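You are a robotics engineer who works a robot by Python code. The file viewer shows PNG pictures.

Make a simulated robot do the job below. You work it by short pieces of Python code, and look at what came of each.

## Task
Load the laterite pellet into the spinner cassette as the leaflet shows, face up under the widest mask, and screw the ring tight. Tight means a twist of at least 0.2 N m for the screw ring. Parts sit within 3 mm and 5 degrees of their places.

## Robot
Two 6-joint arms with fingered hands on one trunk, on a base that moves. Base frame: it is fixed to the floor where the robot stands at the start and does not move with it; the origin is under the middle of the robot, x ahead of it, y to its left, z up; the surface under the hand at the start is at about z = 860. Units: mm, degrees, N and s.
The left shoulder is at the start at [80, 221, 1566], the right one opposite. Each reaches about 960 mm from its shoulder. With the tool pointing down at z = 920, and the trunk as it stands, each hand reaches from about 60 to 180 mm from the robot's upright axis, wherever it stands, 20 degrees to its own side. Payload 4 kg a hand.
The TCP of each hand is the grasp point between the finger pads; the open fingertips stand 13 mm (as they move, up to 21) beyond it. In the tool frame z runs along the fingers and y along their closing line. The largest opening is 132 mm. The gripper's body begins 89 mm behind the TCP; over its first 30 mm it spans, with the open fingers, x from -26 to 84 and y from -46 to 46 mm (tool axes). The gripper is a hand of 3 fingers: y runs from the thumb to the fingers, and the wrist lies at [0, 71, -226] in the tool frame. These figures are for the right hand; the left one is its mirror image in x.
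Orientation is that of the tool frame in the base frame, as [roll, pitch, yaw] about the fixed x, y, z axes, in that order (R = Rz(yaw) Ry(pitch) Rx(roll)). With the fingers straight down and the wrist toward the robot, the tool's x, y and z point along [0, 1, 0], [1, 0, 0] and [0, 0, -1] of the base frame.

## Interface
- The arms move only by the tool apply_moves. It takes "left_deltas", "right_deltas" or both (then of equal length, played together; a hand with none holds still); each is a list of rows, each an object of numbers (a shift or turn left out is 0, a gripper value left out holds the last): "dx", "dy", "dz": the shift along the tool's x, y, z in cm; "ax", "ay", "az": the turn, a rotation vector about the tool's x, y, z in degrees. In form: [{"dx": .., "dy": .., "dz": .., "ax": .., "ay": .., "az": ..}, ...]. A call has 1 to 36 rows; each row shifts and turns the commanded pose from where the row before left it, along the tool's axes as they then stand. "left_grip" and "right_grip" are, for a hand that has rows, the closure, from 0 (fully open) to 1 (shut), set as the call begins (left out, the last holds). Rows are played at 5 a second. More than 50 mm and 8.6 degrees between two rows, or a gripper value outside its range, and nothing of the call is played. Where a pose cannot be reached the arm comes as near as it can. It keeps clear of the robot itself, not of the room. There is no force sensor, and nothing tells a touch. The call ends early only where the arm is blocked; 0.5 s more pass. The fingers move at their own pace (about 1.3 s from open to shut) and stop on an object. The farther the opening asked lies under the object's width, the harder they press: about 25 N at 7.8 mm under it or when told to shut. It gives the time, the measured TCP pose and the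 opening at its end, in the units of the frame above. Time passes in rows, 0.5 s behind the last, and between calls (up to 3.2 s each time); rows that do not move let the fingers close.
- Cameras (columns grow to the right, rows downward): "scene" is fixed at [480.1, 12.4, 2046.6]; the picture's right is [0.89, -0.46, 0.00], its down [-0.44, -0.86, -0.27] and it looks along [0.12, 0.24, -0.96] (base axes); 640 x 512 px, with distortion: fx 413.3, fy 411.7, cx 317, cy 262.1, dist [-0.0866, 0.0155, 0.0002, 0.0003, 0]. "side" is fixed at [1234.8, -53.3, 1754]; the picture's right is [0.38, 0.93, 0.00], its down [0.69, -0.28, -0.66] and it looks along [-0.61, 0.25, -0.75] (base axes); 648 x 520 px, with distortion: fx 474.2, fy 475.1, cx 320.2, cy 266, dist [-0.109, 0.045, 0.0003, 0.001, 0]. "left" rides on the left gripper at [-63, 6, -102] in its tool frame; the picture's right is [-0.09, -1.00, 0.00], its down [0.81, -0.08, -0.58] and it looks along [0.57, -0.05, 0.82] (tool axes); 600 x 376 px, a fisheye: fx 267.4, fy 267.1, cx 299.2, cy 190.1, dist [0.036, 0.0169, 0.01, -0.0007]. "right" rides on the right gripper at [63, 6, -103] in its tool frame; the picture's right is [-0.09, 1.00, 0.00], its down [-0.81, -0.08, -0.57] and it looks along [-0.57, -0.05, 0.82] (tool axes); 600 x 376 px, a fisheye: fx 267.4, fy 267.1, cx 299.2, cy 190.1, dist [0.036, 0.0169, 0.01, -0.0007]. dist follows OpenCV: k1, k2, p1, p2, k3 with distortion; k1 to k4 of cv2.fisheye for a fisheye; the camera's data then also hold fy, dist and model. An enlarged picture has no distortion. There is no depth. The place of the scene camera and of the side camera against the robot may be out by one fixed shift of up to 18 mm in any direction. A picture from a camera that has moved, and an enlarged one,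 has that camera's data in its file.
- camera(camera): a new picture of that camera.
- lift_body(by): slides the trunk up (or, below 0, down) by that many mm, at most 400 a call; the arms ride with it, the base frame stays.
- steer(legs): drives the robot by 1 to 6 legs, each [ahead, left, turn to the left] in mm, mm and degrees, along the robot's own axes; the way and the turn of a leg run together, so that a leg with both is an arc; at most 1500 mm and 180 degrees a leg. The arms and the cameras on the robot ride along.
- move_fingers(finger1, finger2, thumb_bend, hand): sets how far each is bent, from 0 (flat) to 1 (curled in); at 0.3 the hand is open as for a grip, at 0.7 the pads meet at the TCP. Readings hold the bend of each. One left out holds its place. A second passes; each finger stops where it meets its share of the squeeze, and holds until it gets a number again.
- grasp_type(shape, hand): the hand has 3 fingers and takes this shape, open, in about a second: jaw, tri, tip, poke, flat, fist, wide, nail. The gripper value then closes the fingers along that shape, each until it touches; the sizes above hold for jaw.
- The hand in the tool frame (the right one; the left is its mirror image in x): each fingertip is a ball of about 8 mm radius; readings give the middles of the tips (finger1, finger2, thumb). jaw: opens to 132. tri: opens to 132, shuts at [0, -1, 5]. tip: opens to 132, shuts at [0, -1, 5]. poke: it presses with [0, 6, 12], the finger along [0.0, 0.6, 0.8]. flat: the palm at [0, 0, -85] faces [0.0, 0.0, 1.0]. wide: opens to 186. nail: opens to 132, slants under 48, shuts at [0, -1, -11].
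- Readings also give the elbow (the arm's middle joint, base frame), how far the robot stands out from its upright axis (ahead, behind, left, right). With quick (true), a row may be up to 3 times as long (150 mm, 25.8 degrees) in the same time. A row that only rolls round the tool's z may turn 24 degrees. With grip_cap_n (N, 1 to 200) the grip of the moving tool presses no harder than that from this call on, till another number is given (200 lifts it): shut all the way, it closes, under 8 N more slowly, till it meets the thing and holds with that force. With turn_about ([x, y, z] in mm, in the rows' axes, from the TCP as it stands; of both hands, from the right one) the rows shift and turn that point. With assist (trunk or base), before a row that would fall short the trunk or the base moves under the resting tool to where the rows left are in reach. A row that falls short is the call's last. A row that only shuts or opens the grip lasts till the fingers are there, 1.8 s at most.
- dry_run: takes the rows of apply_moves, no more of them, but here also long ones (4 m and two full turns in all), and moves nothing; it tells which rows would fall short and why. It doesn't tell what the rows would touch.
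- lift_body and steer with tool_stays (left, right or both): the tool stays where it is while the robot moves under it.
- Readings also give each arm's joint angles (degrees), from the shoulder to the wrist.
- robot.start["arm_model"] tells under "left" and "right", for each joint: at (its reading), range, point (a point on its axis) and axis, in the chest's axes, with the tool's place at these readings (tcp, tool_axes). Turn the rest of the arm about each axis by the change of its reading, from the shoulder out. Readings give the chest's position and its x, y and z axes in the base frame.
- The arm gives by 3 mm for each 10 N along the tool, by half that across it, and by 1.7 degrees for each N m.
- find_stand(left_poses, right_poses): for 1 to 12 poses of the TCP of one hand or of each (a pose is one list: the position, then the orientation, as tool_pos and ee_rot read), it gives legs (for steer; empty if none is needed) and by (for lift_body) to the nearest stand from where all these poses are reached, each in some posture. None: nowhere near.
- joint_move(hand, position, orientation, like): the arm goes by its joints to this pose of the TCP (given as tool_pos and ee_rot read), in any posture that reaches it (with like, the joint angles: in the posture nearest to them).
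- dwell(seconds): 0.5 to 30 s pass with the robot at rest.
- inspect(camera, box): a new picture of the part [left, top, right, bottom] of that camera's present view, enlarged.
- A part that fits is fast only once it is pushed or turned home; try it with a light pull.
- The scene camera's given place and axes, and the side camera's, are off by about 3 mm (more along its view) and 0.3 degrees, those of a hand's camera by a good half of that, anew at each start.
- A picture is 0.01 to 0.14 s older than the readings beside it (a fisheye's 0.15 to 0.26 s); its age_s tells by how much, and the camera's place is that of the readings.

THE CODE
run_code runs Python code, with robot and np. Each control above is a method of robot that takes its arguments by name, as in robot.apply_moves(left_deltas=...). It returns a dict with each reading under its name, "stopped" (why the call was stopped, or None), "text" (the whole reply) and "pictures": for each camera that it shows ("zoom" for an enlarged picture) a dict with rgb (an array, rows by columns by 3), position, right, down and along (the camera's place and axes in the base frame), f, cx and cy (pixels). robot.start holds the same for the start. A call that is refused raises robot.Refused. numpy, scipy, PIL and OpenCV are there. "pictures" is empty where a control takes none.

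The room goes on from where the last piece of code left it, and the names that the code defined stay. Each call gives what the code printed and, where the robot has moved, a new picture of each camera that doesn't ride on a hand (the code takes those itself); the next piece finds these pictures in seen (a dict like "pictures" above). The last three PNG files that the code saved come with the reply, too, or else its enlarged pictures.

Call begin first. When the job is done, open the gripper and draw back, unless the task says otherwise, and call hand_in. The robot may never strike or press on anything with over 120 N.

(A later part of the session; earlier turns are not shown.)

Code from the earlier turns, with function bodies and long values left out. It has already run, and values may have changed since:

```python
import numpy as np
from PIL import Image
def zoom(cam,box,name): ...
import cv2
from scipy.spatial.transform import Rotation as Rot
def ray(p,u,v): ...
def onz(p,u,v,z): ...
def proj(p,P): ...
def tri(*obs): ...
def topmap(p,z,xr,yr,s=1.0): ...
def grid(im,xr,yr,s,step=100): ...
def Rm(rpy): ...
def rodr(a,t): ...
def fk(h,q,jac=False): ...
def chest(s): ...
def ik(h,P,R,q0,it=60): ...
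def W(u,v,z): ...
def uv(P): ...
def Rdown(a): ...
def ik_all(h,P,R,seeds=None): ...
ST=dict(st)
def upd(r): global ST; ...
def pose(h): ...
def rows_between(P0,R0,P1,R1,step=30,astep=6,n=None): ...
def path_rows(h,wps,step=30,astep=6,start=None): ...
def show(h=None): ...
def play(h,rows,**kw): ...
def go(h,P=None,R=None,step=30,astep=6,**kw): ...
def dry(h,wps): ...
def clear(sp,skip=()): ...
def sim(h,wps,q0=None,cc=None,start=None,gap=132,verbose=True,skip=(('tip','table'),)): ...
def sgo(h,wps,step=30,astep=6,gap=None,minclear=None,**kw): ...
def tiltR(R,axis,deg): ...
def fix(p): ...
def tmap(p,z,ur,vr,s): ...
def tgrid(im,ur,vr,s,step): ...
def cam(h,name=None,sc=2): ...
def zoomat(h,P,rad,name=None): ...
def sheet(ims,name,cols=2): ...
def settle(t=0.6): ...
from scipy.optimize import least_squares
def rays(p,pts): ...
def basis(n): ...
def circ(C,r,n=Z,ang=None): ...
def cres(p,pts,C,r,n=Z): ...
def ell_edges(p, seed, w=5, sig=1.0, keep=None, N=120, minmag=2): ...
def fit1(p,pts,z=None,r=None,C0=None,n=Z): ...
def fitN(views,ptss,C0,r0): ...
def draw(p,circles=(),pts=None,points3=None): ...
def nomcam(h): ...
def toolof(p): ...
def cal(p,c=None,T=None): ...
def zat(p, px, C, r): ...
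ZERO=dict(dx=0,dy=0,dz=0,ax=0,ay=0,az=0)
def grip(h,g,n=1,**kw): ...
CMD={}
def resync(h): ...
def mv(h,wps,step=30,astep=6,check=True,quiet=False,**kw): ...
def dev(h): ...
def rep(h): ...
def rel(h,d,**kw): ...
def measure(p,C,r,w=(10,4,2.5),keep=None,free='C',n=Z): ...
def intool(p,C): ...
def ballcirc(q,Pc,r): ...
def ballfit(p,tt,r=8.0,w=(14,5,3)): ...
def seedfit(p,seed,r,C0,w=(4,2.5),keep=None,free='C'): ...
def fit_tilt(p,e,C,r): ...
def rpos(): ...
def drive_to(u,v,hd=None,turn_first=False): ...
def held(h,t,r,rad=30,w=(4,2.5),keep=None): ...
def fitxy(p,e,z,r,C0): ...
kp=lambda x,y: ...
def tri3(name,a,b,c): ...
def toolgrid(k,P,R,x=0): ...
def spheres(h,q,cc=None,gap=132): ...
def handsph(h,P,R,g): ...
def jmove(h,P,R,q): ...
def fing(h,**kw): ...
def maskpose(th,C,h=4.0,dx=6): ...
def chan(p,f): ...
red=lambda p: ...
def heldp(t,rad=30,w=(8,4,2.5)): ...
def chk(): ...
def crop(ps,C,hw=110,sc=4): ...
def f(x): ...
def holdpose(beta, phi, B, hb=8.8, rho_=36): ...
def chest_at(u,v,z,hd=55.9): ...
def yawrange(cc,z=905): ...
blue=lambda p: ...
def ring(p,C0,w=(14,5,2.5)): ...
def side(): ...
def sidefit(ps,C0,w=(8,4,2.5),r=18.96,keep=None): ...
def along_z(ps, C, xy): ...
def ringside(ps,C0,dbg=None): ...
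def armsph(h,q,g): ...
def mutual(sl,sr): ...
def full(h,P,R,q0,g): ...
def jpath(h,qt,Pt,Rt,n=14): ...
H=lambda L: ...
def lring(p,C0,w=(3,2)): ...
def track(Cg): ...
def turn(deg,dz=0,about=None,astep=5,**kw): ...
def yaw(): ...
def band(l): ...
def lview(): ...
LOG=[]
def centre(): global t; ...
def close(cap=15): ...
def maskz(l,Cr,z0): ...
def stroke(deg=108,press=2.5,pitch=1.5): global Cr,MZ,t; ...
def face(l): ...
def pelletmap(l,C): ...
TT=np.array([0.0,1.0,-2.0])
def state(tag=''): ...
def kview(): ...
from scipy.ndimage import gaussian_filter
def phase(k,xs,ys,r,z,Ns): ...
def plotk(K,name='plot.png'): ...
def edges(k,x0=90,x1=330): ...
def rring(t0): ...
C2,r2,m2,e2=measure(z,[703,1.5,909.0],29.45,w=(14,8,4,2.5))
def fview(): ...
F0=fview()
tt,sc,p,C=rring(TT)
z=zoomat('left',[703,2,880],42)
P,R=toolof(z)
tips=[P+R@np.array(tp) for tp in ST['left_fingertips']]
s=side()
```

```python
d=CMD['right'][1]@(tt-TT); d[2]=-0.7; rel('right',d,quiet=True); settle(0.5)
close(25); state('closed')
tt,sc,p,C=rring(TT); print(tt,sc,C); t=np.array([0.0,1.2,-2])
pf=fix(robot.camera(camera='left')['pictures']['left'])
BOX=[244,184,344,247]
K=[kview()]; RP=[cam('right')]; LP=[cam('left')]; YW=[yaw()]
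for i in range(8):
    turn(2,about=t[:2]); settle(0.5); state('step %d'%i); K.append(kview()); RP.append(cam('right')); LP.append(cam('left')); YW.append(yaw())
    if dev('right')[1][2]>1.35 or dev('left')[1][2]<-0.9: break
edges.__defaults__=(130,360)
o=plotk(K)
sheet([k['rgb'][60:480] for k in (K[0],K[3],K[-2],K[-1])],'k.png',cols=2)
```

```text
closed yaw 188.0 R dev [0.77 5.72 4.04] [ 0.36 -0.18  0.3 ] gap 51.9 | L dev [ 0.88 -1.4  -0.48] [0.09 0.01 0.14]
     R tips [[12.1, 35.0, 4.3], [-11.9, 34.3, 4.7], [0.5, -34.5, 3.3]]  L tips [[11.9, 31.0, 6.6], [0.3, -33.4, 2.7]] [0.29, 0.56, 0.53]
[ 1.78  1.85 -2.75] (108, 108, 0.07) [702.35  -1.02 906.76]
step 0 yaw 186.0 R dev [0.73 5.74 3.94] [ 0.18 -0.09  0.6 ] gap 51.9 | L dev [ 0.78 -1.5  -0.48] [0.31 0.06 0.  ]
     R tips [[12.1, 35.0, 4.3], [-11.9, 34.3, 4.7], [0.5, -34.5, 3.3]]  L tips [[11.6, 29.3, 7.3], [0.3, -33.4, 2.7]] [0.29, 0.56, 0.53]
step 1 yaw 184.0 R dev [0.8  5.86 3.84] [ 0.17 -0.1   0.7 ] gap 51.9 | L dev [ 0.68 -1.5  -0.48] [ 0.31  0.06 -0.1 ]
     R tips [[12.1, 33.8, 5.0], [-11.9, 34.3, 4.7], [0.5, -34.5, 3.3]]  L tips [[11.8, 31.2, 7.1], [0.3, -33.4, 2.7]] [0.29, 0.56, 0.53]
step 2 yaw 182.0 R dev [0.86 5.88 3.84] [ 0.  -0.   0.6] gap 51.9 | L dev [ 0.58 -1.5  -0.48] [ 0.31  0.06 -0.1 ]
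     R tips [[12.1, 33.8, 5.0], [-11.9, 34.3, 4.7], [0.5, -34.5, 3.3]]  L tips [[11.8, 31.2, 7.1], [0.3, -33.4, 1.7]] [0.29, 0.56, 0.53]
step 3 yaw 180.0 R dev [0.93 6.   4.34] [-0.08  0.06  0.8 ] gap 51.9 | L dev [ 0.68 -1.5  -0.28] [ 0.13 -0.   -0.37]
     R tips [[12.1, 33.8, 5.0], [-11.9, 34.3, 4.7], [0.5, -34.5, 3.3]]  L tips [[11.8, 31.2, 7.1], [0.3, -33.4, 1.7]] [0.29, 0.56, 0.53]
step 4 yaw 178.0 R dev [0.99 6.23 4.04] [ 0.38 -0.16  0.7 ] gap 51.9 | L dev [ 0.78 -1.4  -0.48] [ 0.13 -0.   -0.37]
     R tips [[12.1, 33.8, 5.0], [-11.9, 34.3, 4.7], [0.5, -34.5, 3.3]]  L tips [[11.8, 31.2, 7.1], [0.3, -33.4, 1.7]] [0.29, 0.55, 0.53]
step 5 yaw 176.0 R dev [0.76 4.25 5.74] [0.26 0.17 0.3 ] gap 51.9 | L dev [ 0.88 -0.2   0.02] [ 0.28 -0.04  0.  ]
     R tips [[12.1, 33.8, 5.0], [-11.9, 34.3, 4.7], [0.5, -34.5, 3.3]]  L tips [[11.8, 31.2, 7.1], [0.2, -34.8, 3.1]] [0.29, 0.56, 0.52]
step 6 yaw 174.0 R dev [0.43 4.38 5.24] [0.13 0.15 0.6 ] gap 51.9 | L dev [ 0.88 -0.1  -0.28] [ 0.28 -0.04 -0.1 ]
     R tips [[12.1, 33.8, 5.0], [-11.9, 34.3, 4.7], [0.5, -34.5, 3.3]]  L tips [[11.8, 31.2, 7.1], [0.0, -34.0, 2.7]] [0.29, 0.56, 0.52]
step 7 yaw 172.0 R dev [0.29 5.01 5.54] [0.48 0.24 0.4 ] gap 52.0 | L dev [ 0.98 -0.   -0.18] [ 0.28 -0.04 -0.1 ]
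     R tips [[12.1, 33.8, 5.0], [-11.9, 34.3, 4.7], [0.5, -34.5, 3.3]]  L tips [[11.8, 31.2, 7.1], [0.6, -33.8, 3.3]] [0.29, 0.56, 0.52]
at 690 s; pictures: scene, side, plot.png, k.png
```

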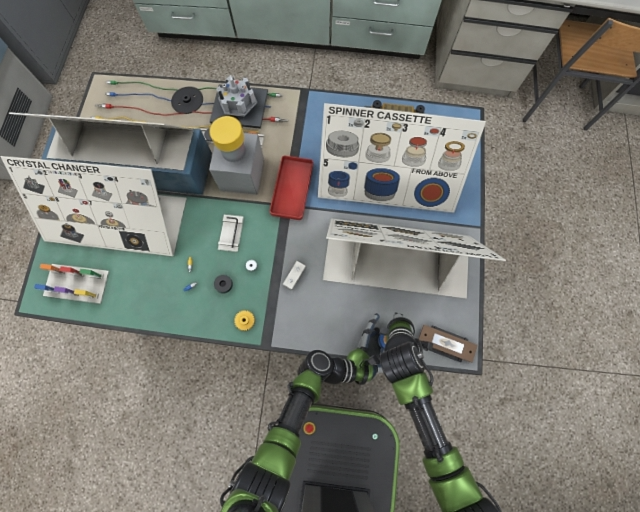

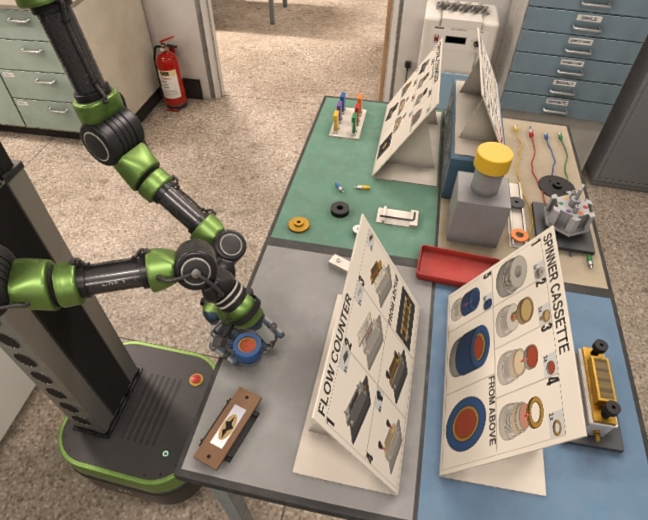

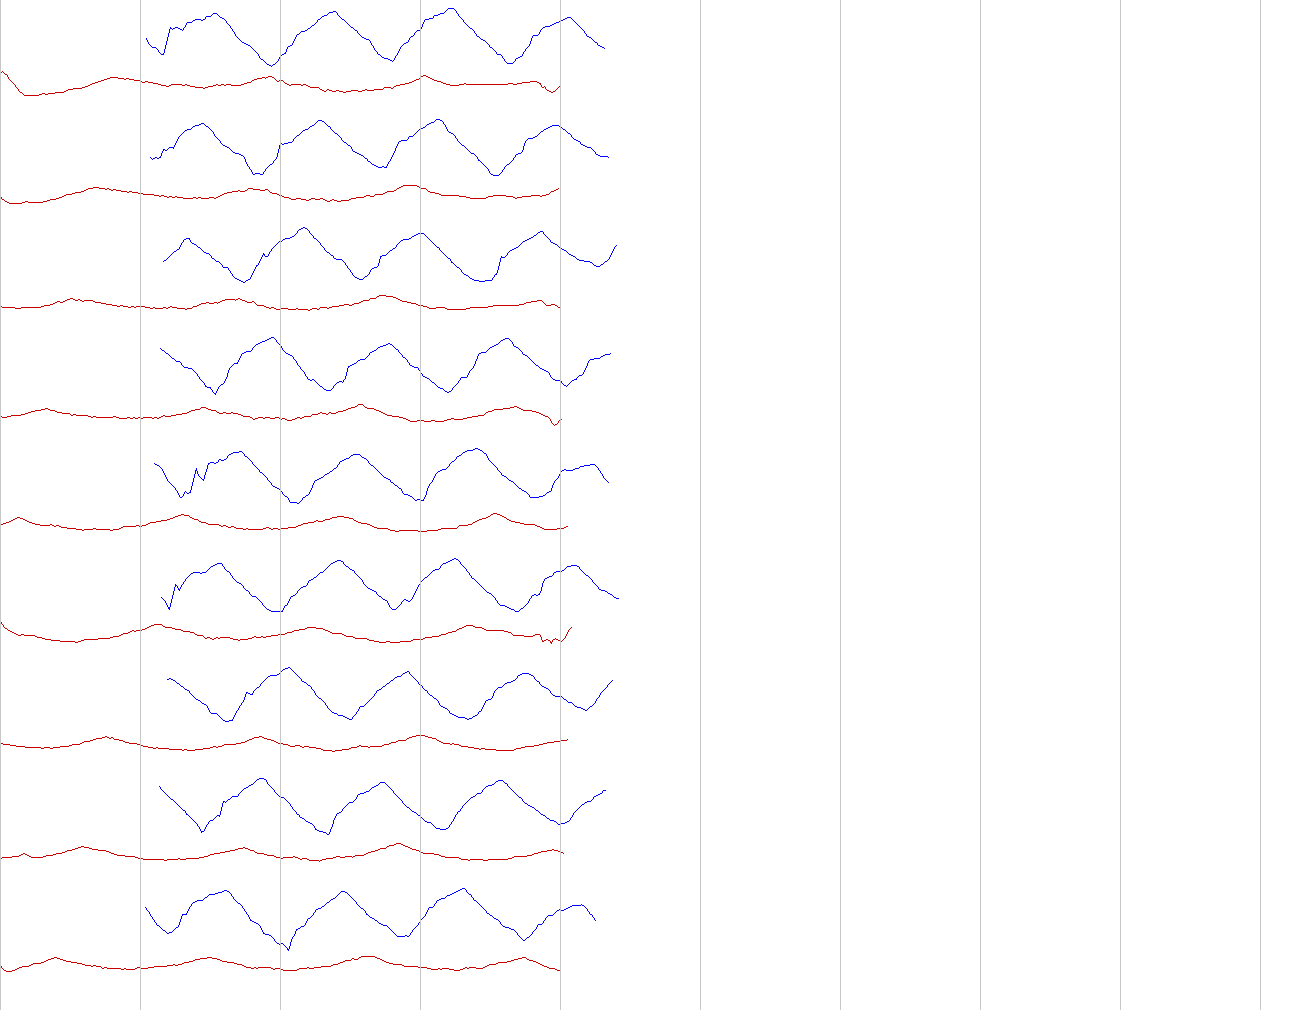

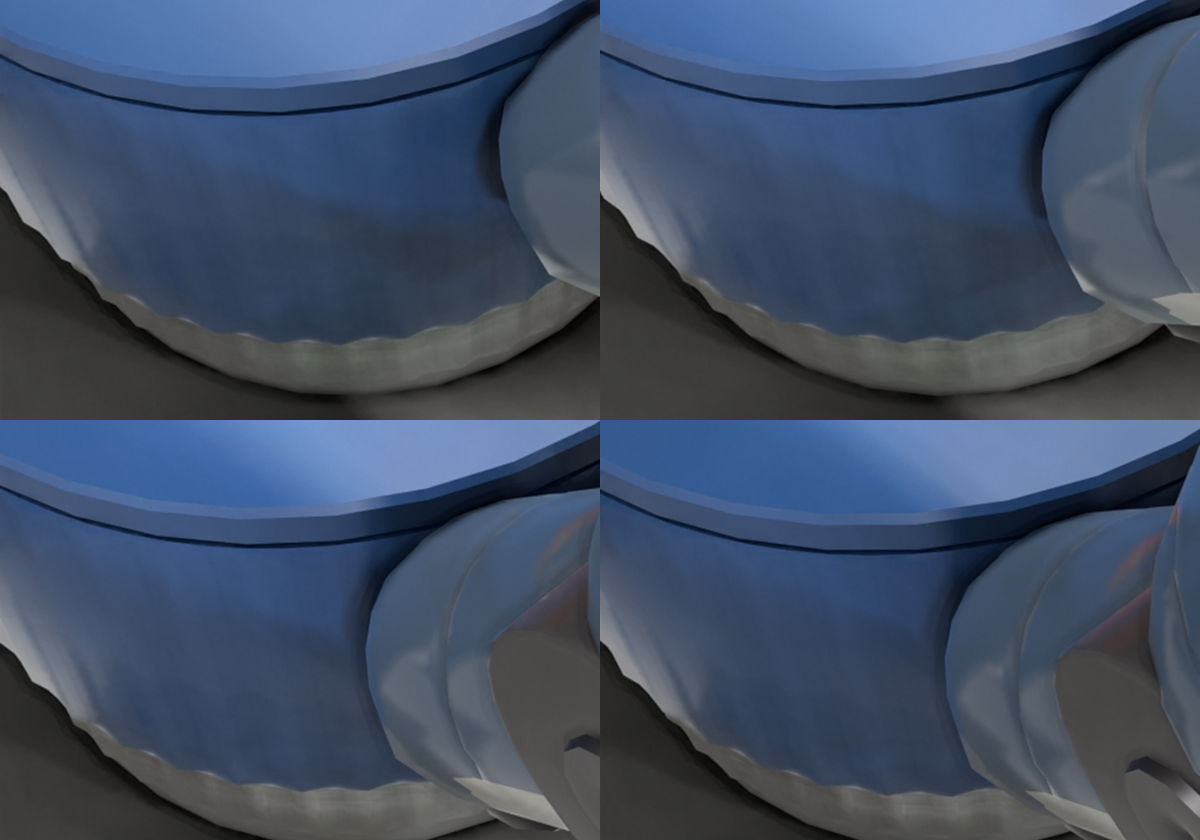

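```python
grip('right',0.48); settle(0.5); state('open')
tt,sc,p,C=rring(TT); print(tt,sc,C)
assert np.linalg.norm((tt-TT)[:2])<4
d=CMD['right'][1]@(tt-TT); d[2]=0; rel('right',d,quiet=True)
turn(-(188-yaw()),about=TT[:2]); settle(0.5)
tt,sc,p,C=rring(TT); print(tt,sc,C)
assert np.linalg.norm((tt-TT)[:2])<2.5
close(25); state('closed')
fing('left',finger2=0.63,thumb_bend=0.575); settle(0.5); state('firm')
tt,sc,p,C=rring(TT); print(tt,sc,C)
z=zoomat('left',[703,2,880],42); P,R=toolof(z); tips=[P+R@np.array(tp) for tp in ST['left_fingertips']]; print(tips)
sheet([z,p],'z.png')
```

```text
right grip 0.48 gap 68.3 [0.49, 0.49, 0.49] [[12.3, 42.3, 4.7], [-13.3, 43.3, 5.0], [0.2, -44.1, 4.4]] [701.9, 0.2, 906.1]
open yaw 172.0 R dev [1.19 4.11 5.64] [0.56 0.17 0.3 ] gap 68.4 | L dev [-0.42 -0.2  -0.48] [ 0.17 -0.01  0.13]
     R tips [[12.3, 42.3, 4.7], [-13.3, 43.3, 5.0], [0.2, -44.1, 4.4]]  L tips [[11.8, 31.2, 7.1], [0.6, -33.8, 3.3]] [0.29, 0.56, 0.53]
[-0.79  3.67 -0.86] (117, 117, 0.09) [699.06  -1.53 905.62]
[-0.85  0.56 -1.29] (117, 117, 0.07) [699.35  -0.71 906.16]
closed yaw 188.0 R dev [2.01 4.79 4.54] [0.22 0.22 0.3 ] gap 51.3 | L dev [-0.52 -0.3  -0.38] [ 0.25 -0.03  0.01]
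     R tips [[11.5, 33.7, 4.5], [-12.1, 33.2, 5.0], [-0.1, -32.9, 3.2]]  L tips [[11.5, 30.2, 7.0], [0.6, -33.8, 3.3]] [0.29, 0.56, 0.53]
gap 95.2 [0.29, 0.57, 0.56] [[-12.0, 74.3, 5.5], [11.5, 28.0, 7.4], [0.1, -35.1, 5.9]]
firm yaw 188.0 R dev [2.21 4.49 4.54] [0.09 0.18 0.3 ] gap 51.3 | L dev [-0.82 -0.   -0.08] [ 0.17 -0.01  0.13]
     R tips [[11.5, 33.7, 4.5], [-12.1, 33.2, 5.0], [-0.1, -32.9, 3.2]]  L tips [[11.5, 28.0, 7.4], [0.1, -35.1, 5.9]] [0.29, 0.57, 0.56]
[-0.92  1.71 -1.71] (112, 112, 0.12) [698.98  -1.86 906.14]
[array([698.34,  72.12, 899.7 ]), array([697.86,  29.63, 869.8 ]), array([709.98, -33.35, 870.44])]
at 698 s; pictures: scene, side, z.png
```

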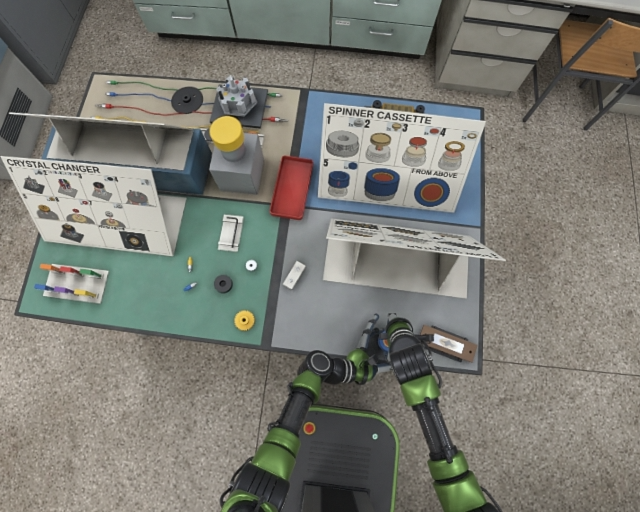

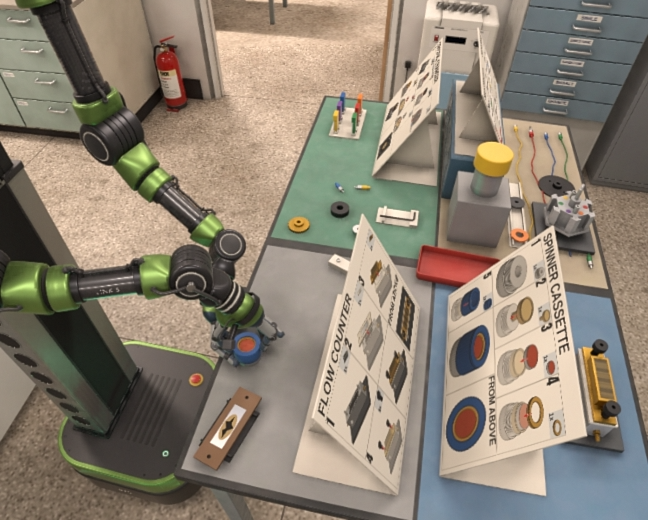

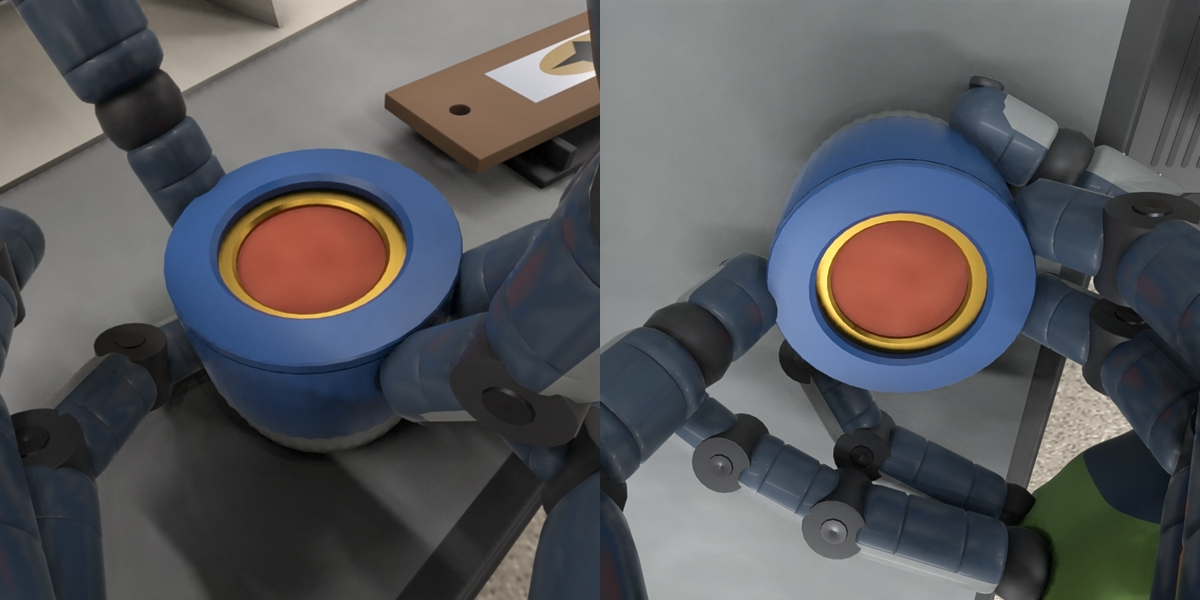

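```python
fing('left',finger2=0.51,thumb_bend=0.51); settle(0.5)
z=zoomat('left',[701,0,900],42)
C2,r2,m2,e2=measure(z,[699.5,-1.5,909.0],29.45,w=(14,8,4,2.5)); P,R=toolof(z); pc=P+R@[6,0,5.5]; print(C2,m2,len(e2),'pinch centre',pc)
d=pc-C2; d[2]=0; print(d); assert np.linalg.norm(d)<8
rel('right',d,quiet=True,step=3); settle(0.5)
z=zoomat('left',[701,0,900],42)
C2,r2,m2,e2=measure(z,C2+d,29.45,w=(14,8,4,2.5)); P,R=toolof(z); pc=P+R@[6,0,5.5]; print(C2,m2,len(e2),'pinch centre',pc)
state('moved')
rel('right',[0,0,-4.5],quiet=True,step=2); settle(0.5); state('pressed')
fing('left',finger2=0.545,thumb_bend=0.545)
fing('left',finger2=0.63,thumb_bend=0.58); settle(0.5); state('firm')
tt,sc,p,C=rring(TT); print(tt,sc,C)
z=zoomat('left',[703,2,880],42); P,R=toolof(z); tips=[P+R@np.array(tp) for tp in ST['left_fingertips']]; print(tips)
sheet([z,p],'z.png')
```

```text
gap 103.4 [0.29, 0.51, 0.49] [[-12.0, 74.3, 5.5], [12.2, 37.7, 6.6], [-0.1, -42.7, 4.0]]
[696.47  -2.5  908.63] 0.13244793521236886 113 pinch centre [702.64   0.78 870.51]
[6.17 3.27 0.  ]
[701.74   1.1  908.42] 0.12527526053168714 115 pinch centre [702.54   0.77 870.46]
moved yaw 188.0 R dev [1.04 4.91 4.14] [0.13 0.27 0.3 ] gap 51.3 | L dev [-0.22 -0.6  -0.38] [ 0.17 -0.01  0.13]
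     R tips [[11.5, 33.7, 4.5], [-12.1, 33.2, 5.0], [-0.1, -32.9, 3.2]]  L tips [[12.0, 39.0, 4.8], [-0.1, -42.7, 4.0]] [0.29, 0.51, 0.49]
pressed yaw 188.0 R dev [0.64 4.31 8.14] [0.13 0.27 0.3 ] gap 51.4 | L dev [ 0.58 -1.8  -0.08] [ 0.17 -0.01  0.13]
     R tips [[11.5, 33.7, 4.5], [-12.1, 33.2, 5.0], [-0.1, -32.9, 3.2]]  L tips [[12.0, 39.0, 4.8], [-0.1, -42.7, 4.0]] [0.29, 0.51, 0.49]
gap 96.3 [0.29, 0.54, 0.54] [[-12.0, 74.3, 5.5], [12.3, 34.4, 5.0], [0.1, -35.9, 3.3]]
gap 89.4 [0.29, 0.53, 0.57] [[-12.0, 74.3, 5.5], [12.1, 36.1, 6.8], [-0.4, -29.9, 3.2]]
firm yaw 188.0 R dev [1.54 6.51 7.94] [ 0.27  0.31 -0.  ] gap 51.5 | L dev [ 0.78 -2.5   0.52] [ 0.36 -0.06  0.39]
     R tips [[11.5, 33.7, 4.5], [-12.1, 33.2, 5.0], [-0.1, -32.9, 3.2]]  L tips [[11.8, 34.9, 7.3], [-0.1, -30.1, 3.9]] [0.29, 0.53, 0.57]
[-1.01  1.76 -2.47] (108, 108, 0.05) [704.43   2.89 905.49]
[array([698.86,  70.35, 899.53]), array([697.35,  34.7 , 870.39]), array([708.57, -30.5 , 871.61])]
at 705 s; pictures: scene, side, z.png
```

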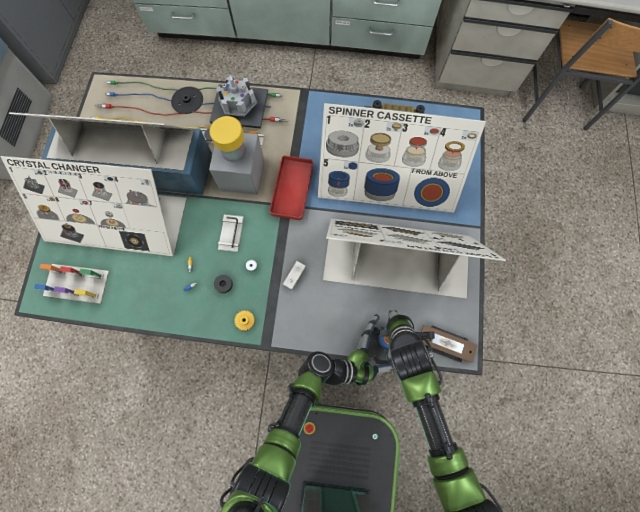

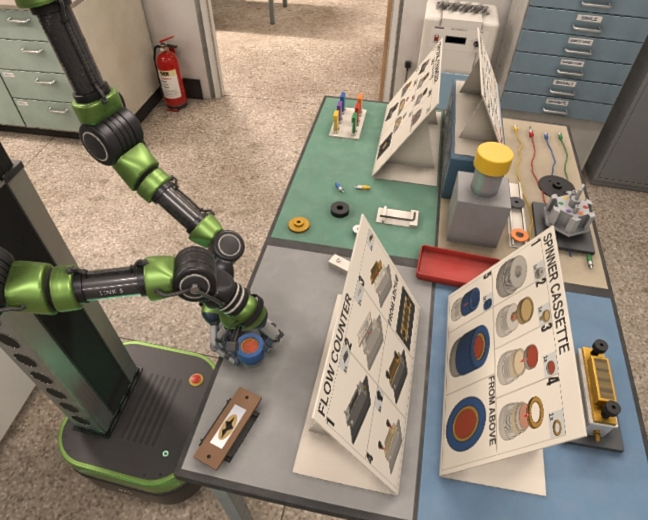

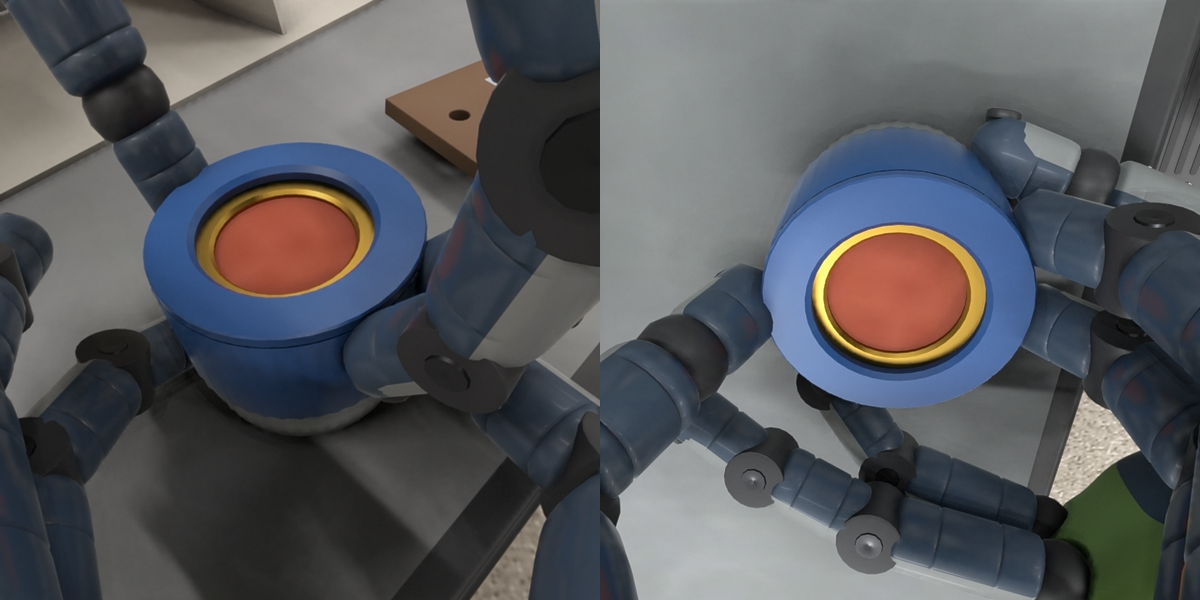

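```python
t=np.array([-0.5,1.2,-2])
K=[kview()]; RP=[cam('right')]; LP=[cam('left')]; YW=[yaw()]
for i in range(8):
    turn(2,about=t[:2]); settle(0.5); state('step %d'%i); K.append(kview()); RP.append(cam('right')); LP.append(cam('left')); YW.append(yaw())
    if dev('right')[1][2]>1.4: break
edges.__defaults__=(110,330)
o=plotk(K)
sheet([k['rgb'][60:480] for k in (K[0],K[3],K[-2],K[-1])],'k.png',cols=2)
```

```text
step 0 yaw 186.0 R dev [1.91 6.25 8.04] [ 0.22 -0.01  0.2 ] gap 51.1 | L dev [ 1.08 -1.5  -0.68] [0.31 0.06 0.1 ]
     R tips [[12.0, 33.8, 5.3], [-12.1, 33.2, 5.0], [-0.5, -34.5, 2.7]]  L tips [[11.8, 34.9, 7.3], [0.2, -29.8, 5.8]] [0.29, 0.53, 0.58]
step 1 yaw 184.0 R dev [1.38 6.38 7.84] [ 0.32  0.16 -0.  ] gap 51.2 | L dev [ 1.08 -2.    0.32] [0.27 0.07 0.11]
     R tips [[12.0, 33.8, 5.3], [-12.1, 33.2, 5.0], [-0.5, -34.5, 2.7]]  L tips [[12.2, 35.2, 6.7], [0.5, -29.9, 9.0]] [0.29, 0.53, 0.62]
step 2 yaw 182.0 R dev [1.75 6.12 7.94] [0.11 0.17 0.3 ] gap 51.2 | L dev [ 1.18 -1.7   0.12] [ 0.36 -0.06  0.19]
     R tips [[12.0, 33.8, 5.3], [-12.1, 33.2, 5.0], [0.6, -32.7, 3.4]]  L tips [[11.6, 33.7, 6.7], [-0.2, -32.8, 2.0]] [0.29, 0.54, 0.53]
step 3 yaw 180.0 R dev [1.43 5.46 8.74] [0.31 0.27 0.6 ] gap 51.2 | L dev [ 1.28 -0.6   0.12] [ 0.25 -0.03  0.01]
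     R tips [[12.0, 33.8, 5.3], [-12.1, 33.2, 5.0], [0.6, -32.7, 3.4]]  L tips [[11.6, 33.7, 6.7], [-0.2, -32.8, 2.0]] [0.29, 0.54, 0.53]
step 4 yaw 178.0 R dev [1.41 5.5  8.74] [0.12 0.16 0.8 ] gap 51.2 | L dev [ 1.18 -0.6   0.02] [ 0.25 -0.03  0.01]
     R tips [[12.0, 33.8, 5.3], [-12.1, 33.2, 5.0], [0.6, -32.7, 3.4]]  L tips [[12.0, 32.4, 7.1], [-0.2, -32.8, 2.0]] [0.29, 0.54, 0.53]
step 5 yaw 176.0 R dev [1.08 5.64 8.74] [0.05 0.22 0.6 ] gap 51.2 | L dev [ 1.28 -0.3  -0.08] [ 0.25 -0.03  0.01]
     R tips [[12.0, 33.8, 5.3], [-12.1, 33.2, 5.0], [0.6, -32.7, 3.4]]  L tips [[12.3, 32.9, 7.6], [-0.1, -33.4, 2.4]] [0.29, 0.54, 0.53]
step 6 yaw 174.0 R dev [0.96 5.58 8.74] [0.19 0.23 0.4 ] gap 51.2 | L dev [ 1.28 -0.5  -0.18] [ 0.25 -0.03  0.01]
     R tips [[12.0, 33.8, 5.3], [-12.1, 33.2, 5.0], [0.6, -32.7, 3.4]]  L tips [[11.8, 33.8, 6.7], [-0.1, -33.4, 2.4]] [0.29, 0.54, 0.53]
step 7 yaw 172.0 R dev [0.94 5.32 9.24] [0.13 0.15 0.8 ] gap 51.2 | L dev [ 1.18 -0.6  -0.28] [ 0.18 -0.12 -0.08]
     R tips [[12.0, 33.8, 5.3], [-12.1, 33.2, 5.0], [0.6, -32.7, 3.4]]  L tips [[11.8, 33.8, 6.7], [-0.1, -33.4, 2.4]] [0.29, 0.54, 0.53]
at 716 s; pictures: scene, side, plot.png, k.png
```

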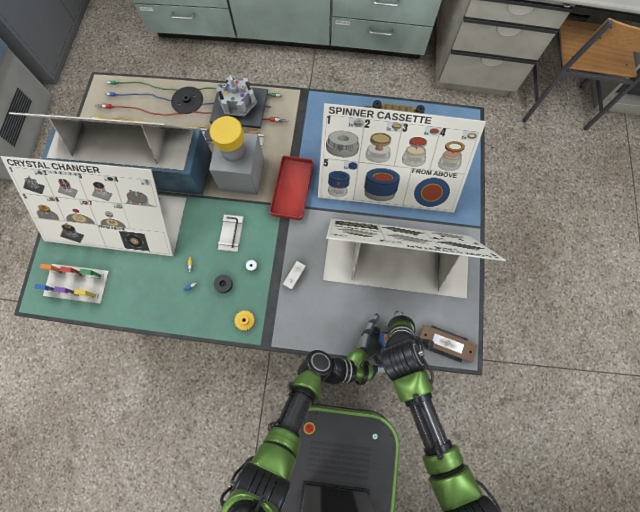

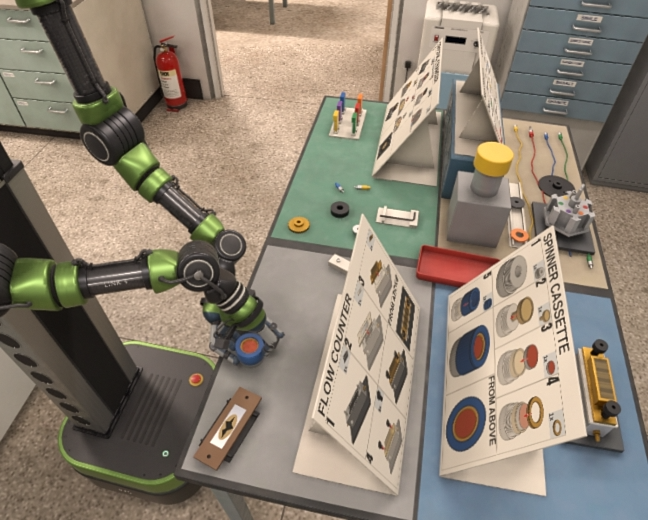

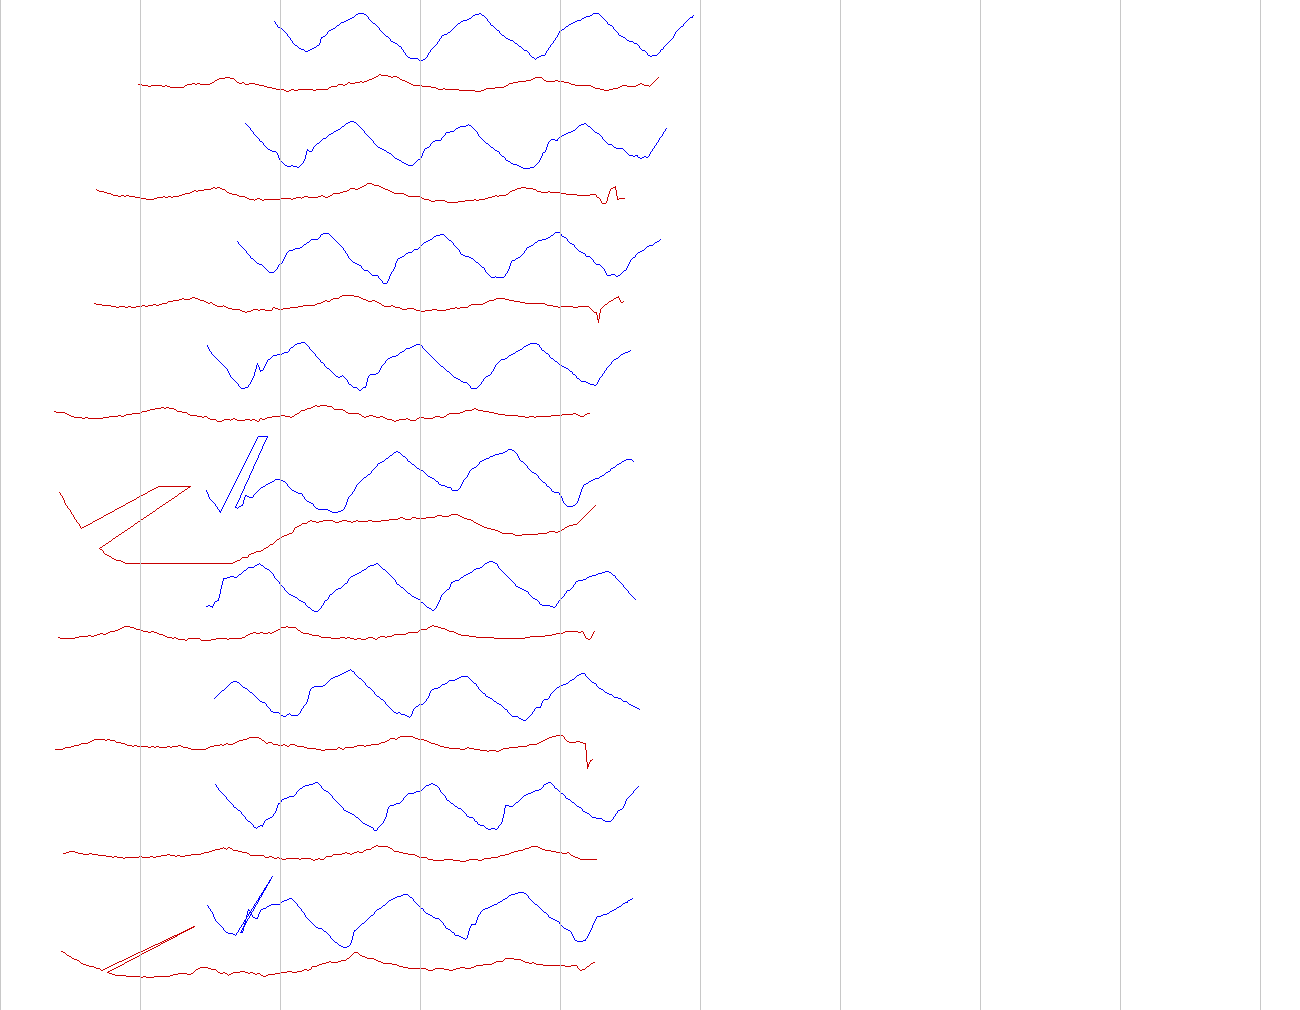

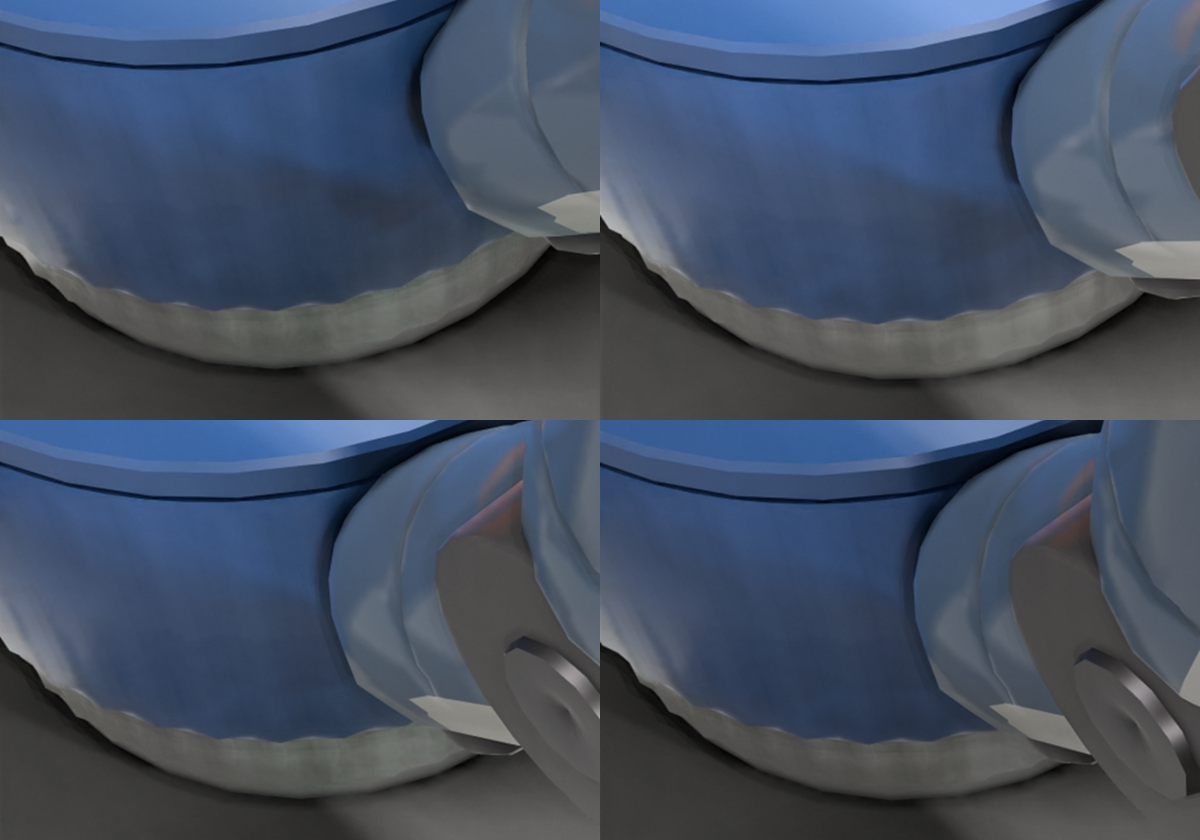

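```python
def floorrot(pa,pb,box,dbg=None):
    # rotation of the camera between two pictures, from the floor's pattern (base axes, degrees)
    qa=fix(dict(pa)); 
    ga=cv2.cvtColor(pa['rgb'],cv2.COLOR_RGB2GRAY); gb=cv2.cvtColor(pb['rgb'],cv2.COLOR_RGB2GRAY)
    hp=lambda g:np.clip(128+3*(gaussian_filter(g.astype(float),0.7)-gaussian_filter(g.astype(float),4)),0,255).astype(np.uint8)
    ga,gb=hp(ga),hp(gb)
    m=np.zeros_like(ga)
    for b in box: m[b[1]:b[3],b[0]:b[2]]=255
    f=cv2.goodFeaturesToTrack(ga,600,0.01,4,mask=m)
    g,ok,_=cv2.calcOpticalFlowPyrLK(ga,gb,f,None,winSize=(17,17),maxLevel=2)
    f=f[ok[:,0]==1,0].astype(float); g=g[ok[:,0]==1,0].astype(float)
    _,da=rays(qa,f); _,db=rays(qa,g); da/=np.linalg.norm(da,axis=1)[:,None]; db/=np.linalg.norm(db,axis=1)[:,None]
    s=least_squares(lambda x:((Rot.from_rotvec(np.radians(x)).apply(db)-da)*pa['f']).ravel(),np.zeros(3),loss='cauchy',f_scale=0.15)
    return s.x,len(f),float(np.median(abs(s.fun)))
def rfloor(): return dict(robot.inspect(camera='right',box=[440,90,600,250])['pictures']['zoom'])
A0=cam('right'); Z0=rfloor()
fing('left',finger2=0.5,thumb_bend=0.5); settle(0.5); state('left open'); A1=cam('right'); Z1=rfloor()
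sheet([Z0,Z1],'z.png'); sheet([A0,A1],'r.png',cols=1)
print(floorrot(Z0,Z1,[[0,0,600,600]]))
```

```text
gap 102.0 [0.29, 0.49, 0.5] [[-12.0, 74.3, 5.5], [11.3, 41.7, 5.9], [-0.2, -42.1, 4.3]]
left open yaw 172.0 R dev [0.84 5.42 9.24] [0.27 0.3  0.5 ] gap 51.2 | L dev [ 1.78 -3.2  -0.38] [0.23 0.08 0.12]
     R tips [[12.0, 33.8, 5.3], [-12.1, 33.2, 5.0], [0.8, -34.6, 2.9]]  L tips [[11.3, 41.7, 5.9], [-0.2, -42.1, 4.3]] [0.29, 0.5, 0.5]
(array([ 0.04,  0.04, -0.26]), 599, 0.009131628231677498)
at 717 s; pictures: scene, side, z.png, r.png
```

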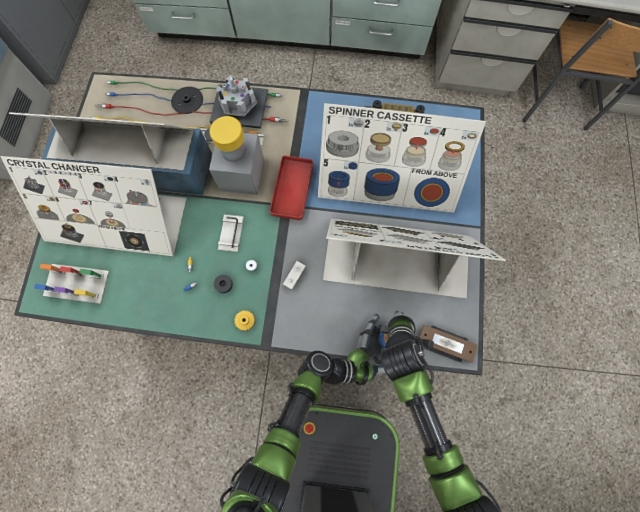

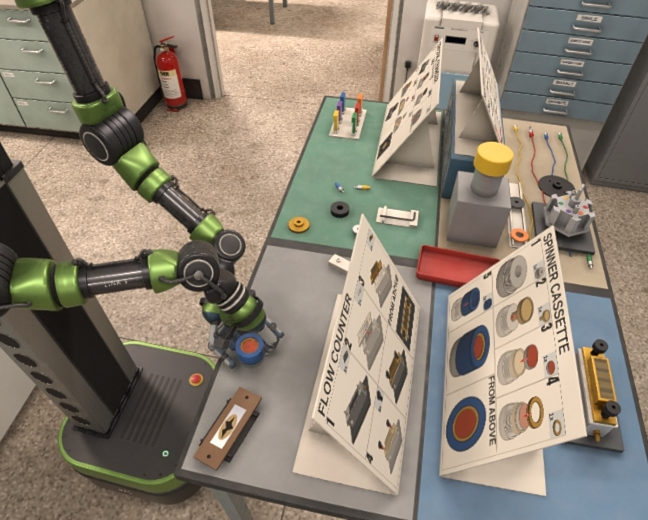

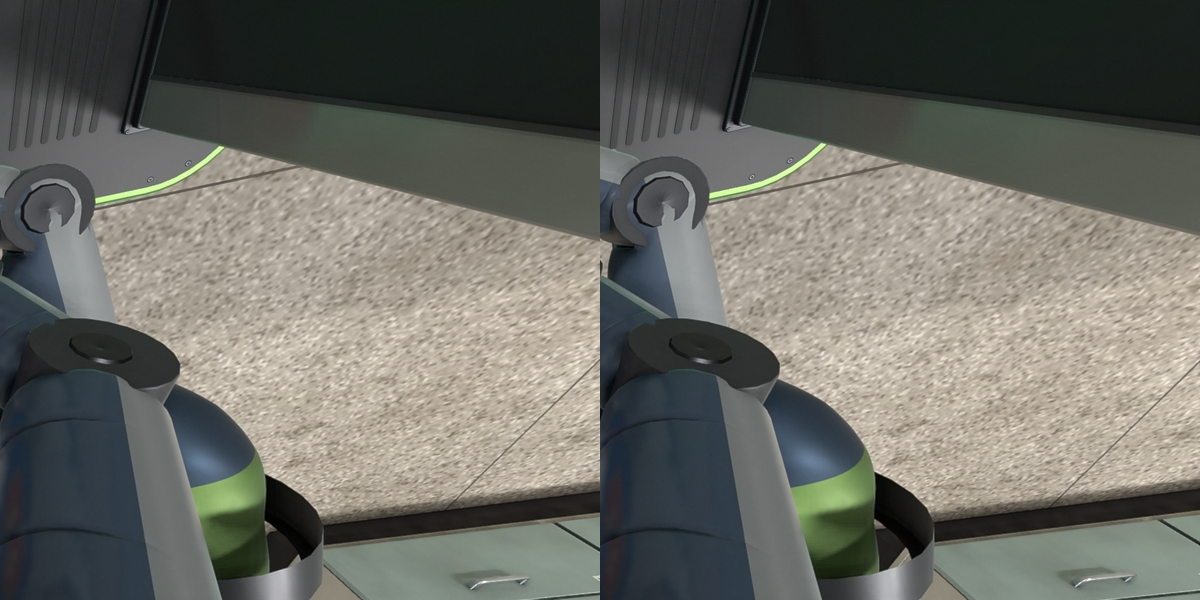

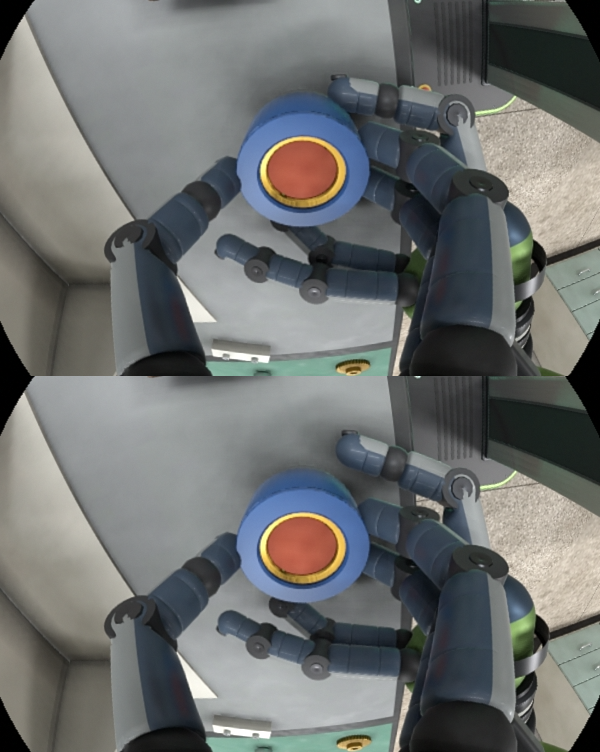

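```python
FB=[[230,200,600,480]]
rel('right',[0,0,4.5],quiet=True,step=2); settle(0.8); state('unloaded'); Z2=rfloor(); print('rest of twist',floorrot(Z1,Z2,FB))
rel('right',[0,0,-8.5],quiet=True,step=2); settle(0.8); state('pressed'); Z3=rfloor(); print('press alone',floorrot(Z2,Z3,FB)); K=[kview()]
Zs=[Z3]
for i in range(3):
    turn(1.5,about=t[:2]); settle(0.6); state('t%d'%i); Zs.append(rfloor()); K.append(kview()); print('turned',floorrot(Zs[-2],Zs[-1],FB))
rel('right',[0,0,8.5],quiet=True,step=2); settle(0.8); state('unloaded'); Z4=rfloor(); print('spring back',floorrot(Zs[-1],Z4,FB))
tt,sc,p,C=rring(TT); print(tt,sc,C)
edges.__defaults__=(110,300); o=plotk(K)
sheet([k['rgb'][60:480] for k in K],'k.png',cols=2)
```

```text
unloaded yaw 172.0 R dev [0.74 4.72 4.14] [0.19 0.36 0.5 ] gap 50.8 | L dev [ 0.48 -1.8   0.82] [0.23 0.08 0.12]
     R tips [[12.0, 33.8, 5.3], [-12.1, 33.2, 5.0], [0.8, -34.6, 2.9]]  L tips [[11.3, 41.7, 5.9], [-0.2, -42.1, 4.3]] [0.29, 0.5, 0.5]
rest of twist (array([-0.1 , -0.04, -0.12]), 600, 0.011039010921881438)
pressed yaw 172.0 R dev [ 1.14  5.82 11.34] [0.27 0.3  0.5 ] gap 50.8 | L dev [ 1.58 -2.5  -0.78] [ 0.25 -0.03  0.21]
     R tips [[12.0, 33.8, 5.3], [-12.1, 33.2, 5.0], [0.4, -33.5, 3.1]]  L tips [[11.3, 41.7, 5.9], [-0.2, -42.1, 4.3]] [0.29, 0.5, 0.5]
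press alone (array([ 0.12, -0.03,  0.04]), 600, 0.01480344881754873)
t0 yaw 170.5 R dev [ 1.23  6.25 11.24] [0.21 0.22 0.4 ] gap 50.8 | L dev [ 1.38 -2.5  -0.68] [ 0.25 -0.03  0.21]
     R tips [[12.0, 33.8, 5.3], [-12.1, 33.2, 5.0], [0.4, -33.5, 3.1]]  L tips [[11.3, 41.7, 5.9], [-0.2, -42.1, 4.3]] [0.29, 0.5, 0.5]
turned (array([0.48, 0.26, 0.22]), 597, 2.0160239946848653)
t1 yaw 169.0 R dev [ 1.71  5.78 11.44] [0.42 0.14 0.8 ] gap 50.8 | L dev [ 1.68 -2.1  -0.88] [ 0.25 -0.03  0.11]
     R tips [[12.0, 33.8, 5.3], [-12.1, 33.2, 5.0], [0.4, -33.5, 3.1]]  L tips [[11.3, 41.7, 5.9], [-0.2, -42.1, 4.3]] [0.29, 0.5, 0.5]
turned (array([ 0.03,  0.01, -0.28]), 598, 1.8133797010147399)
t2 yaw 167.5 R dev [ 1.6   6.01 11.24] [0.5  0.34 0.8 ] gap 50.8 | L dev [ 1.58 -2.2  -0.78] [ 0.25 -0.03  0.11]
     R tips [[12.0, 33.8, 5.3], [-12.1, 33.2, 5.0], [0.1, -33.4, 3.0]]  L tips [[11.3, 41.7, 5.9], [-0.2, -42.1, 4.3]] [0.29, 0.5, 0.5]
turned (array([0.14, 0.23, 0.12]), 599, 1.7920685091261706)
unloaded yaw 167.5 R dev [1.5  5.31 5.24] [0.22 0.21 0.3 ] gap 50.8 | L dev [ 1.08 -1.2  -1.18] [0.23 0.08 0.12]
     R tips [[12.0, 33.8, 5.3], [-12.1, 33.2, 5.0], [0.5, -34.3, 3.4]]  L tips [[11.3, 41.7, 5.9], [-0.2, -42.1, 4.3]] [0.29, 0.5, 0.5]
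spring back (array([-0.17,  0.08, -0.36]), 600, 0.02045742535410846)
[-1.02  1.06 -2.02] (117, 117, 0.05) [705.16   3.36 907.11]
at 728 s; pictures: scene, side, plot.png, k.png
```

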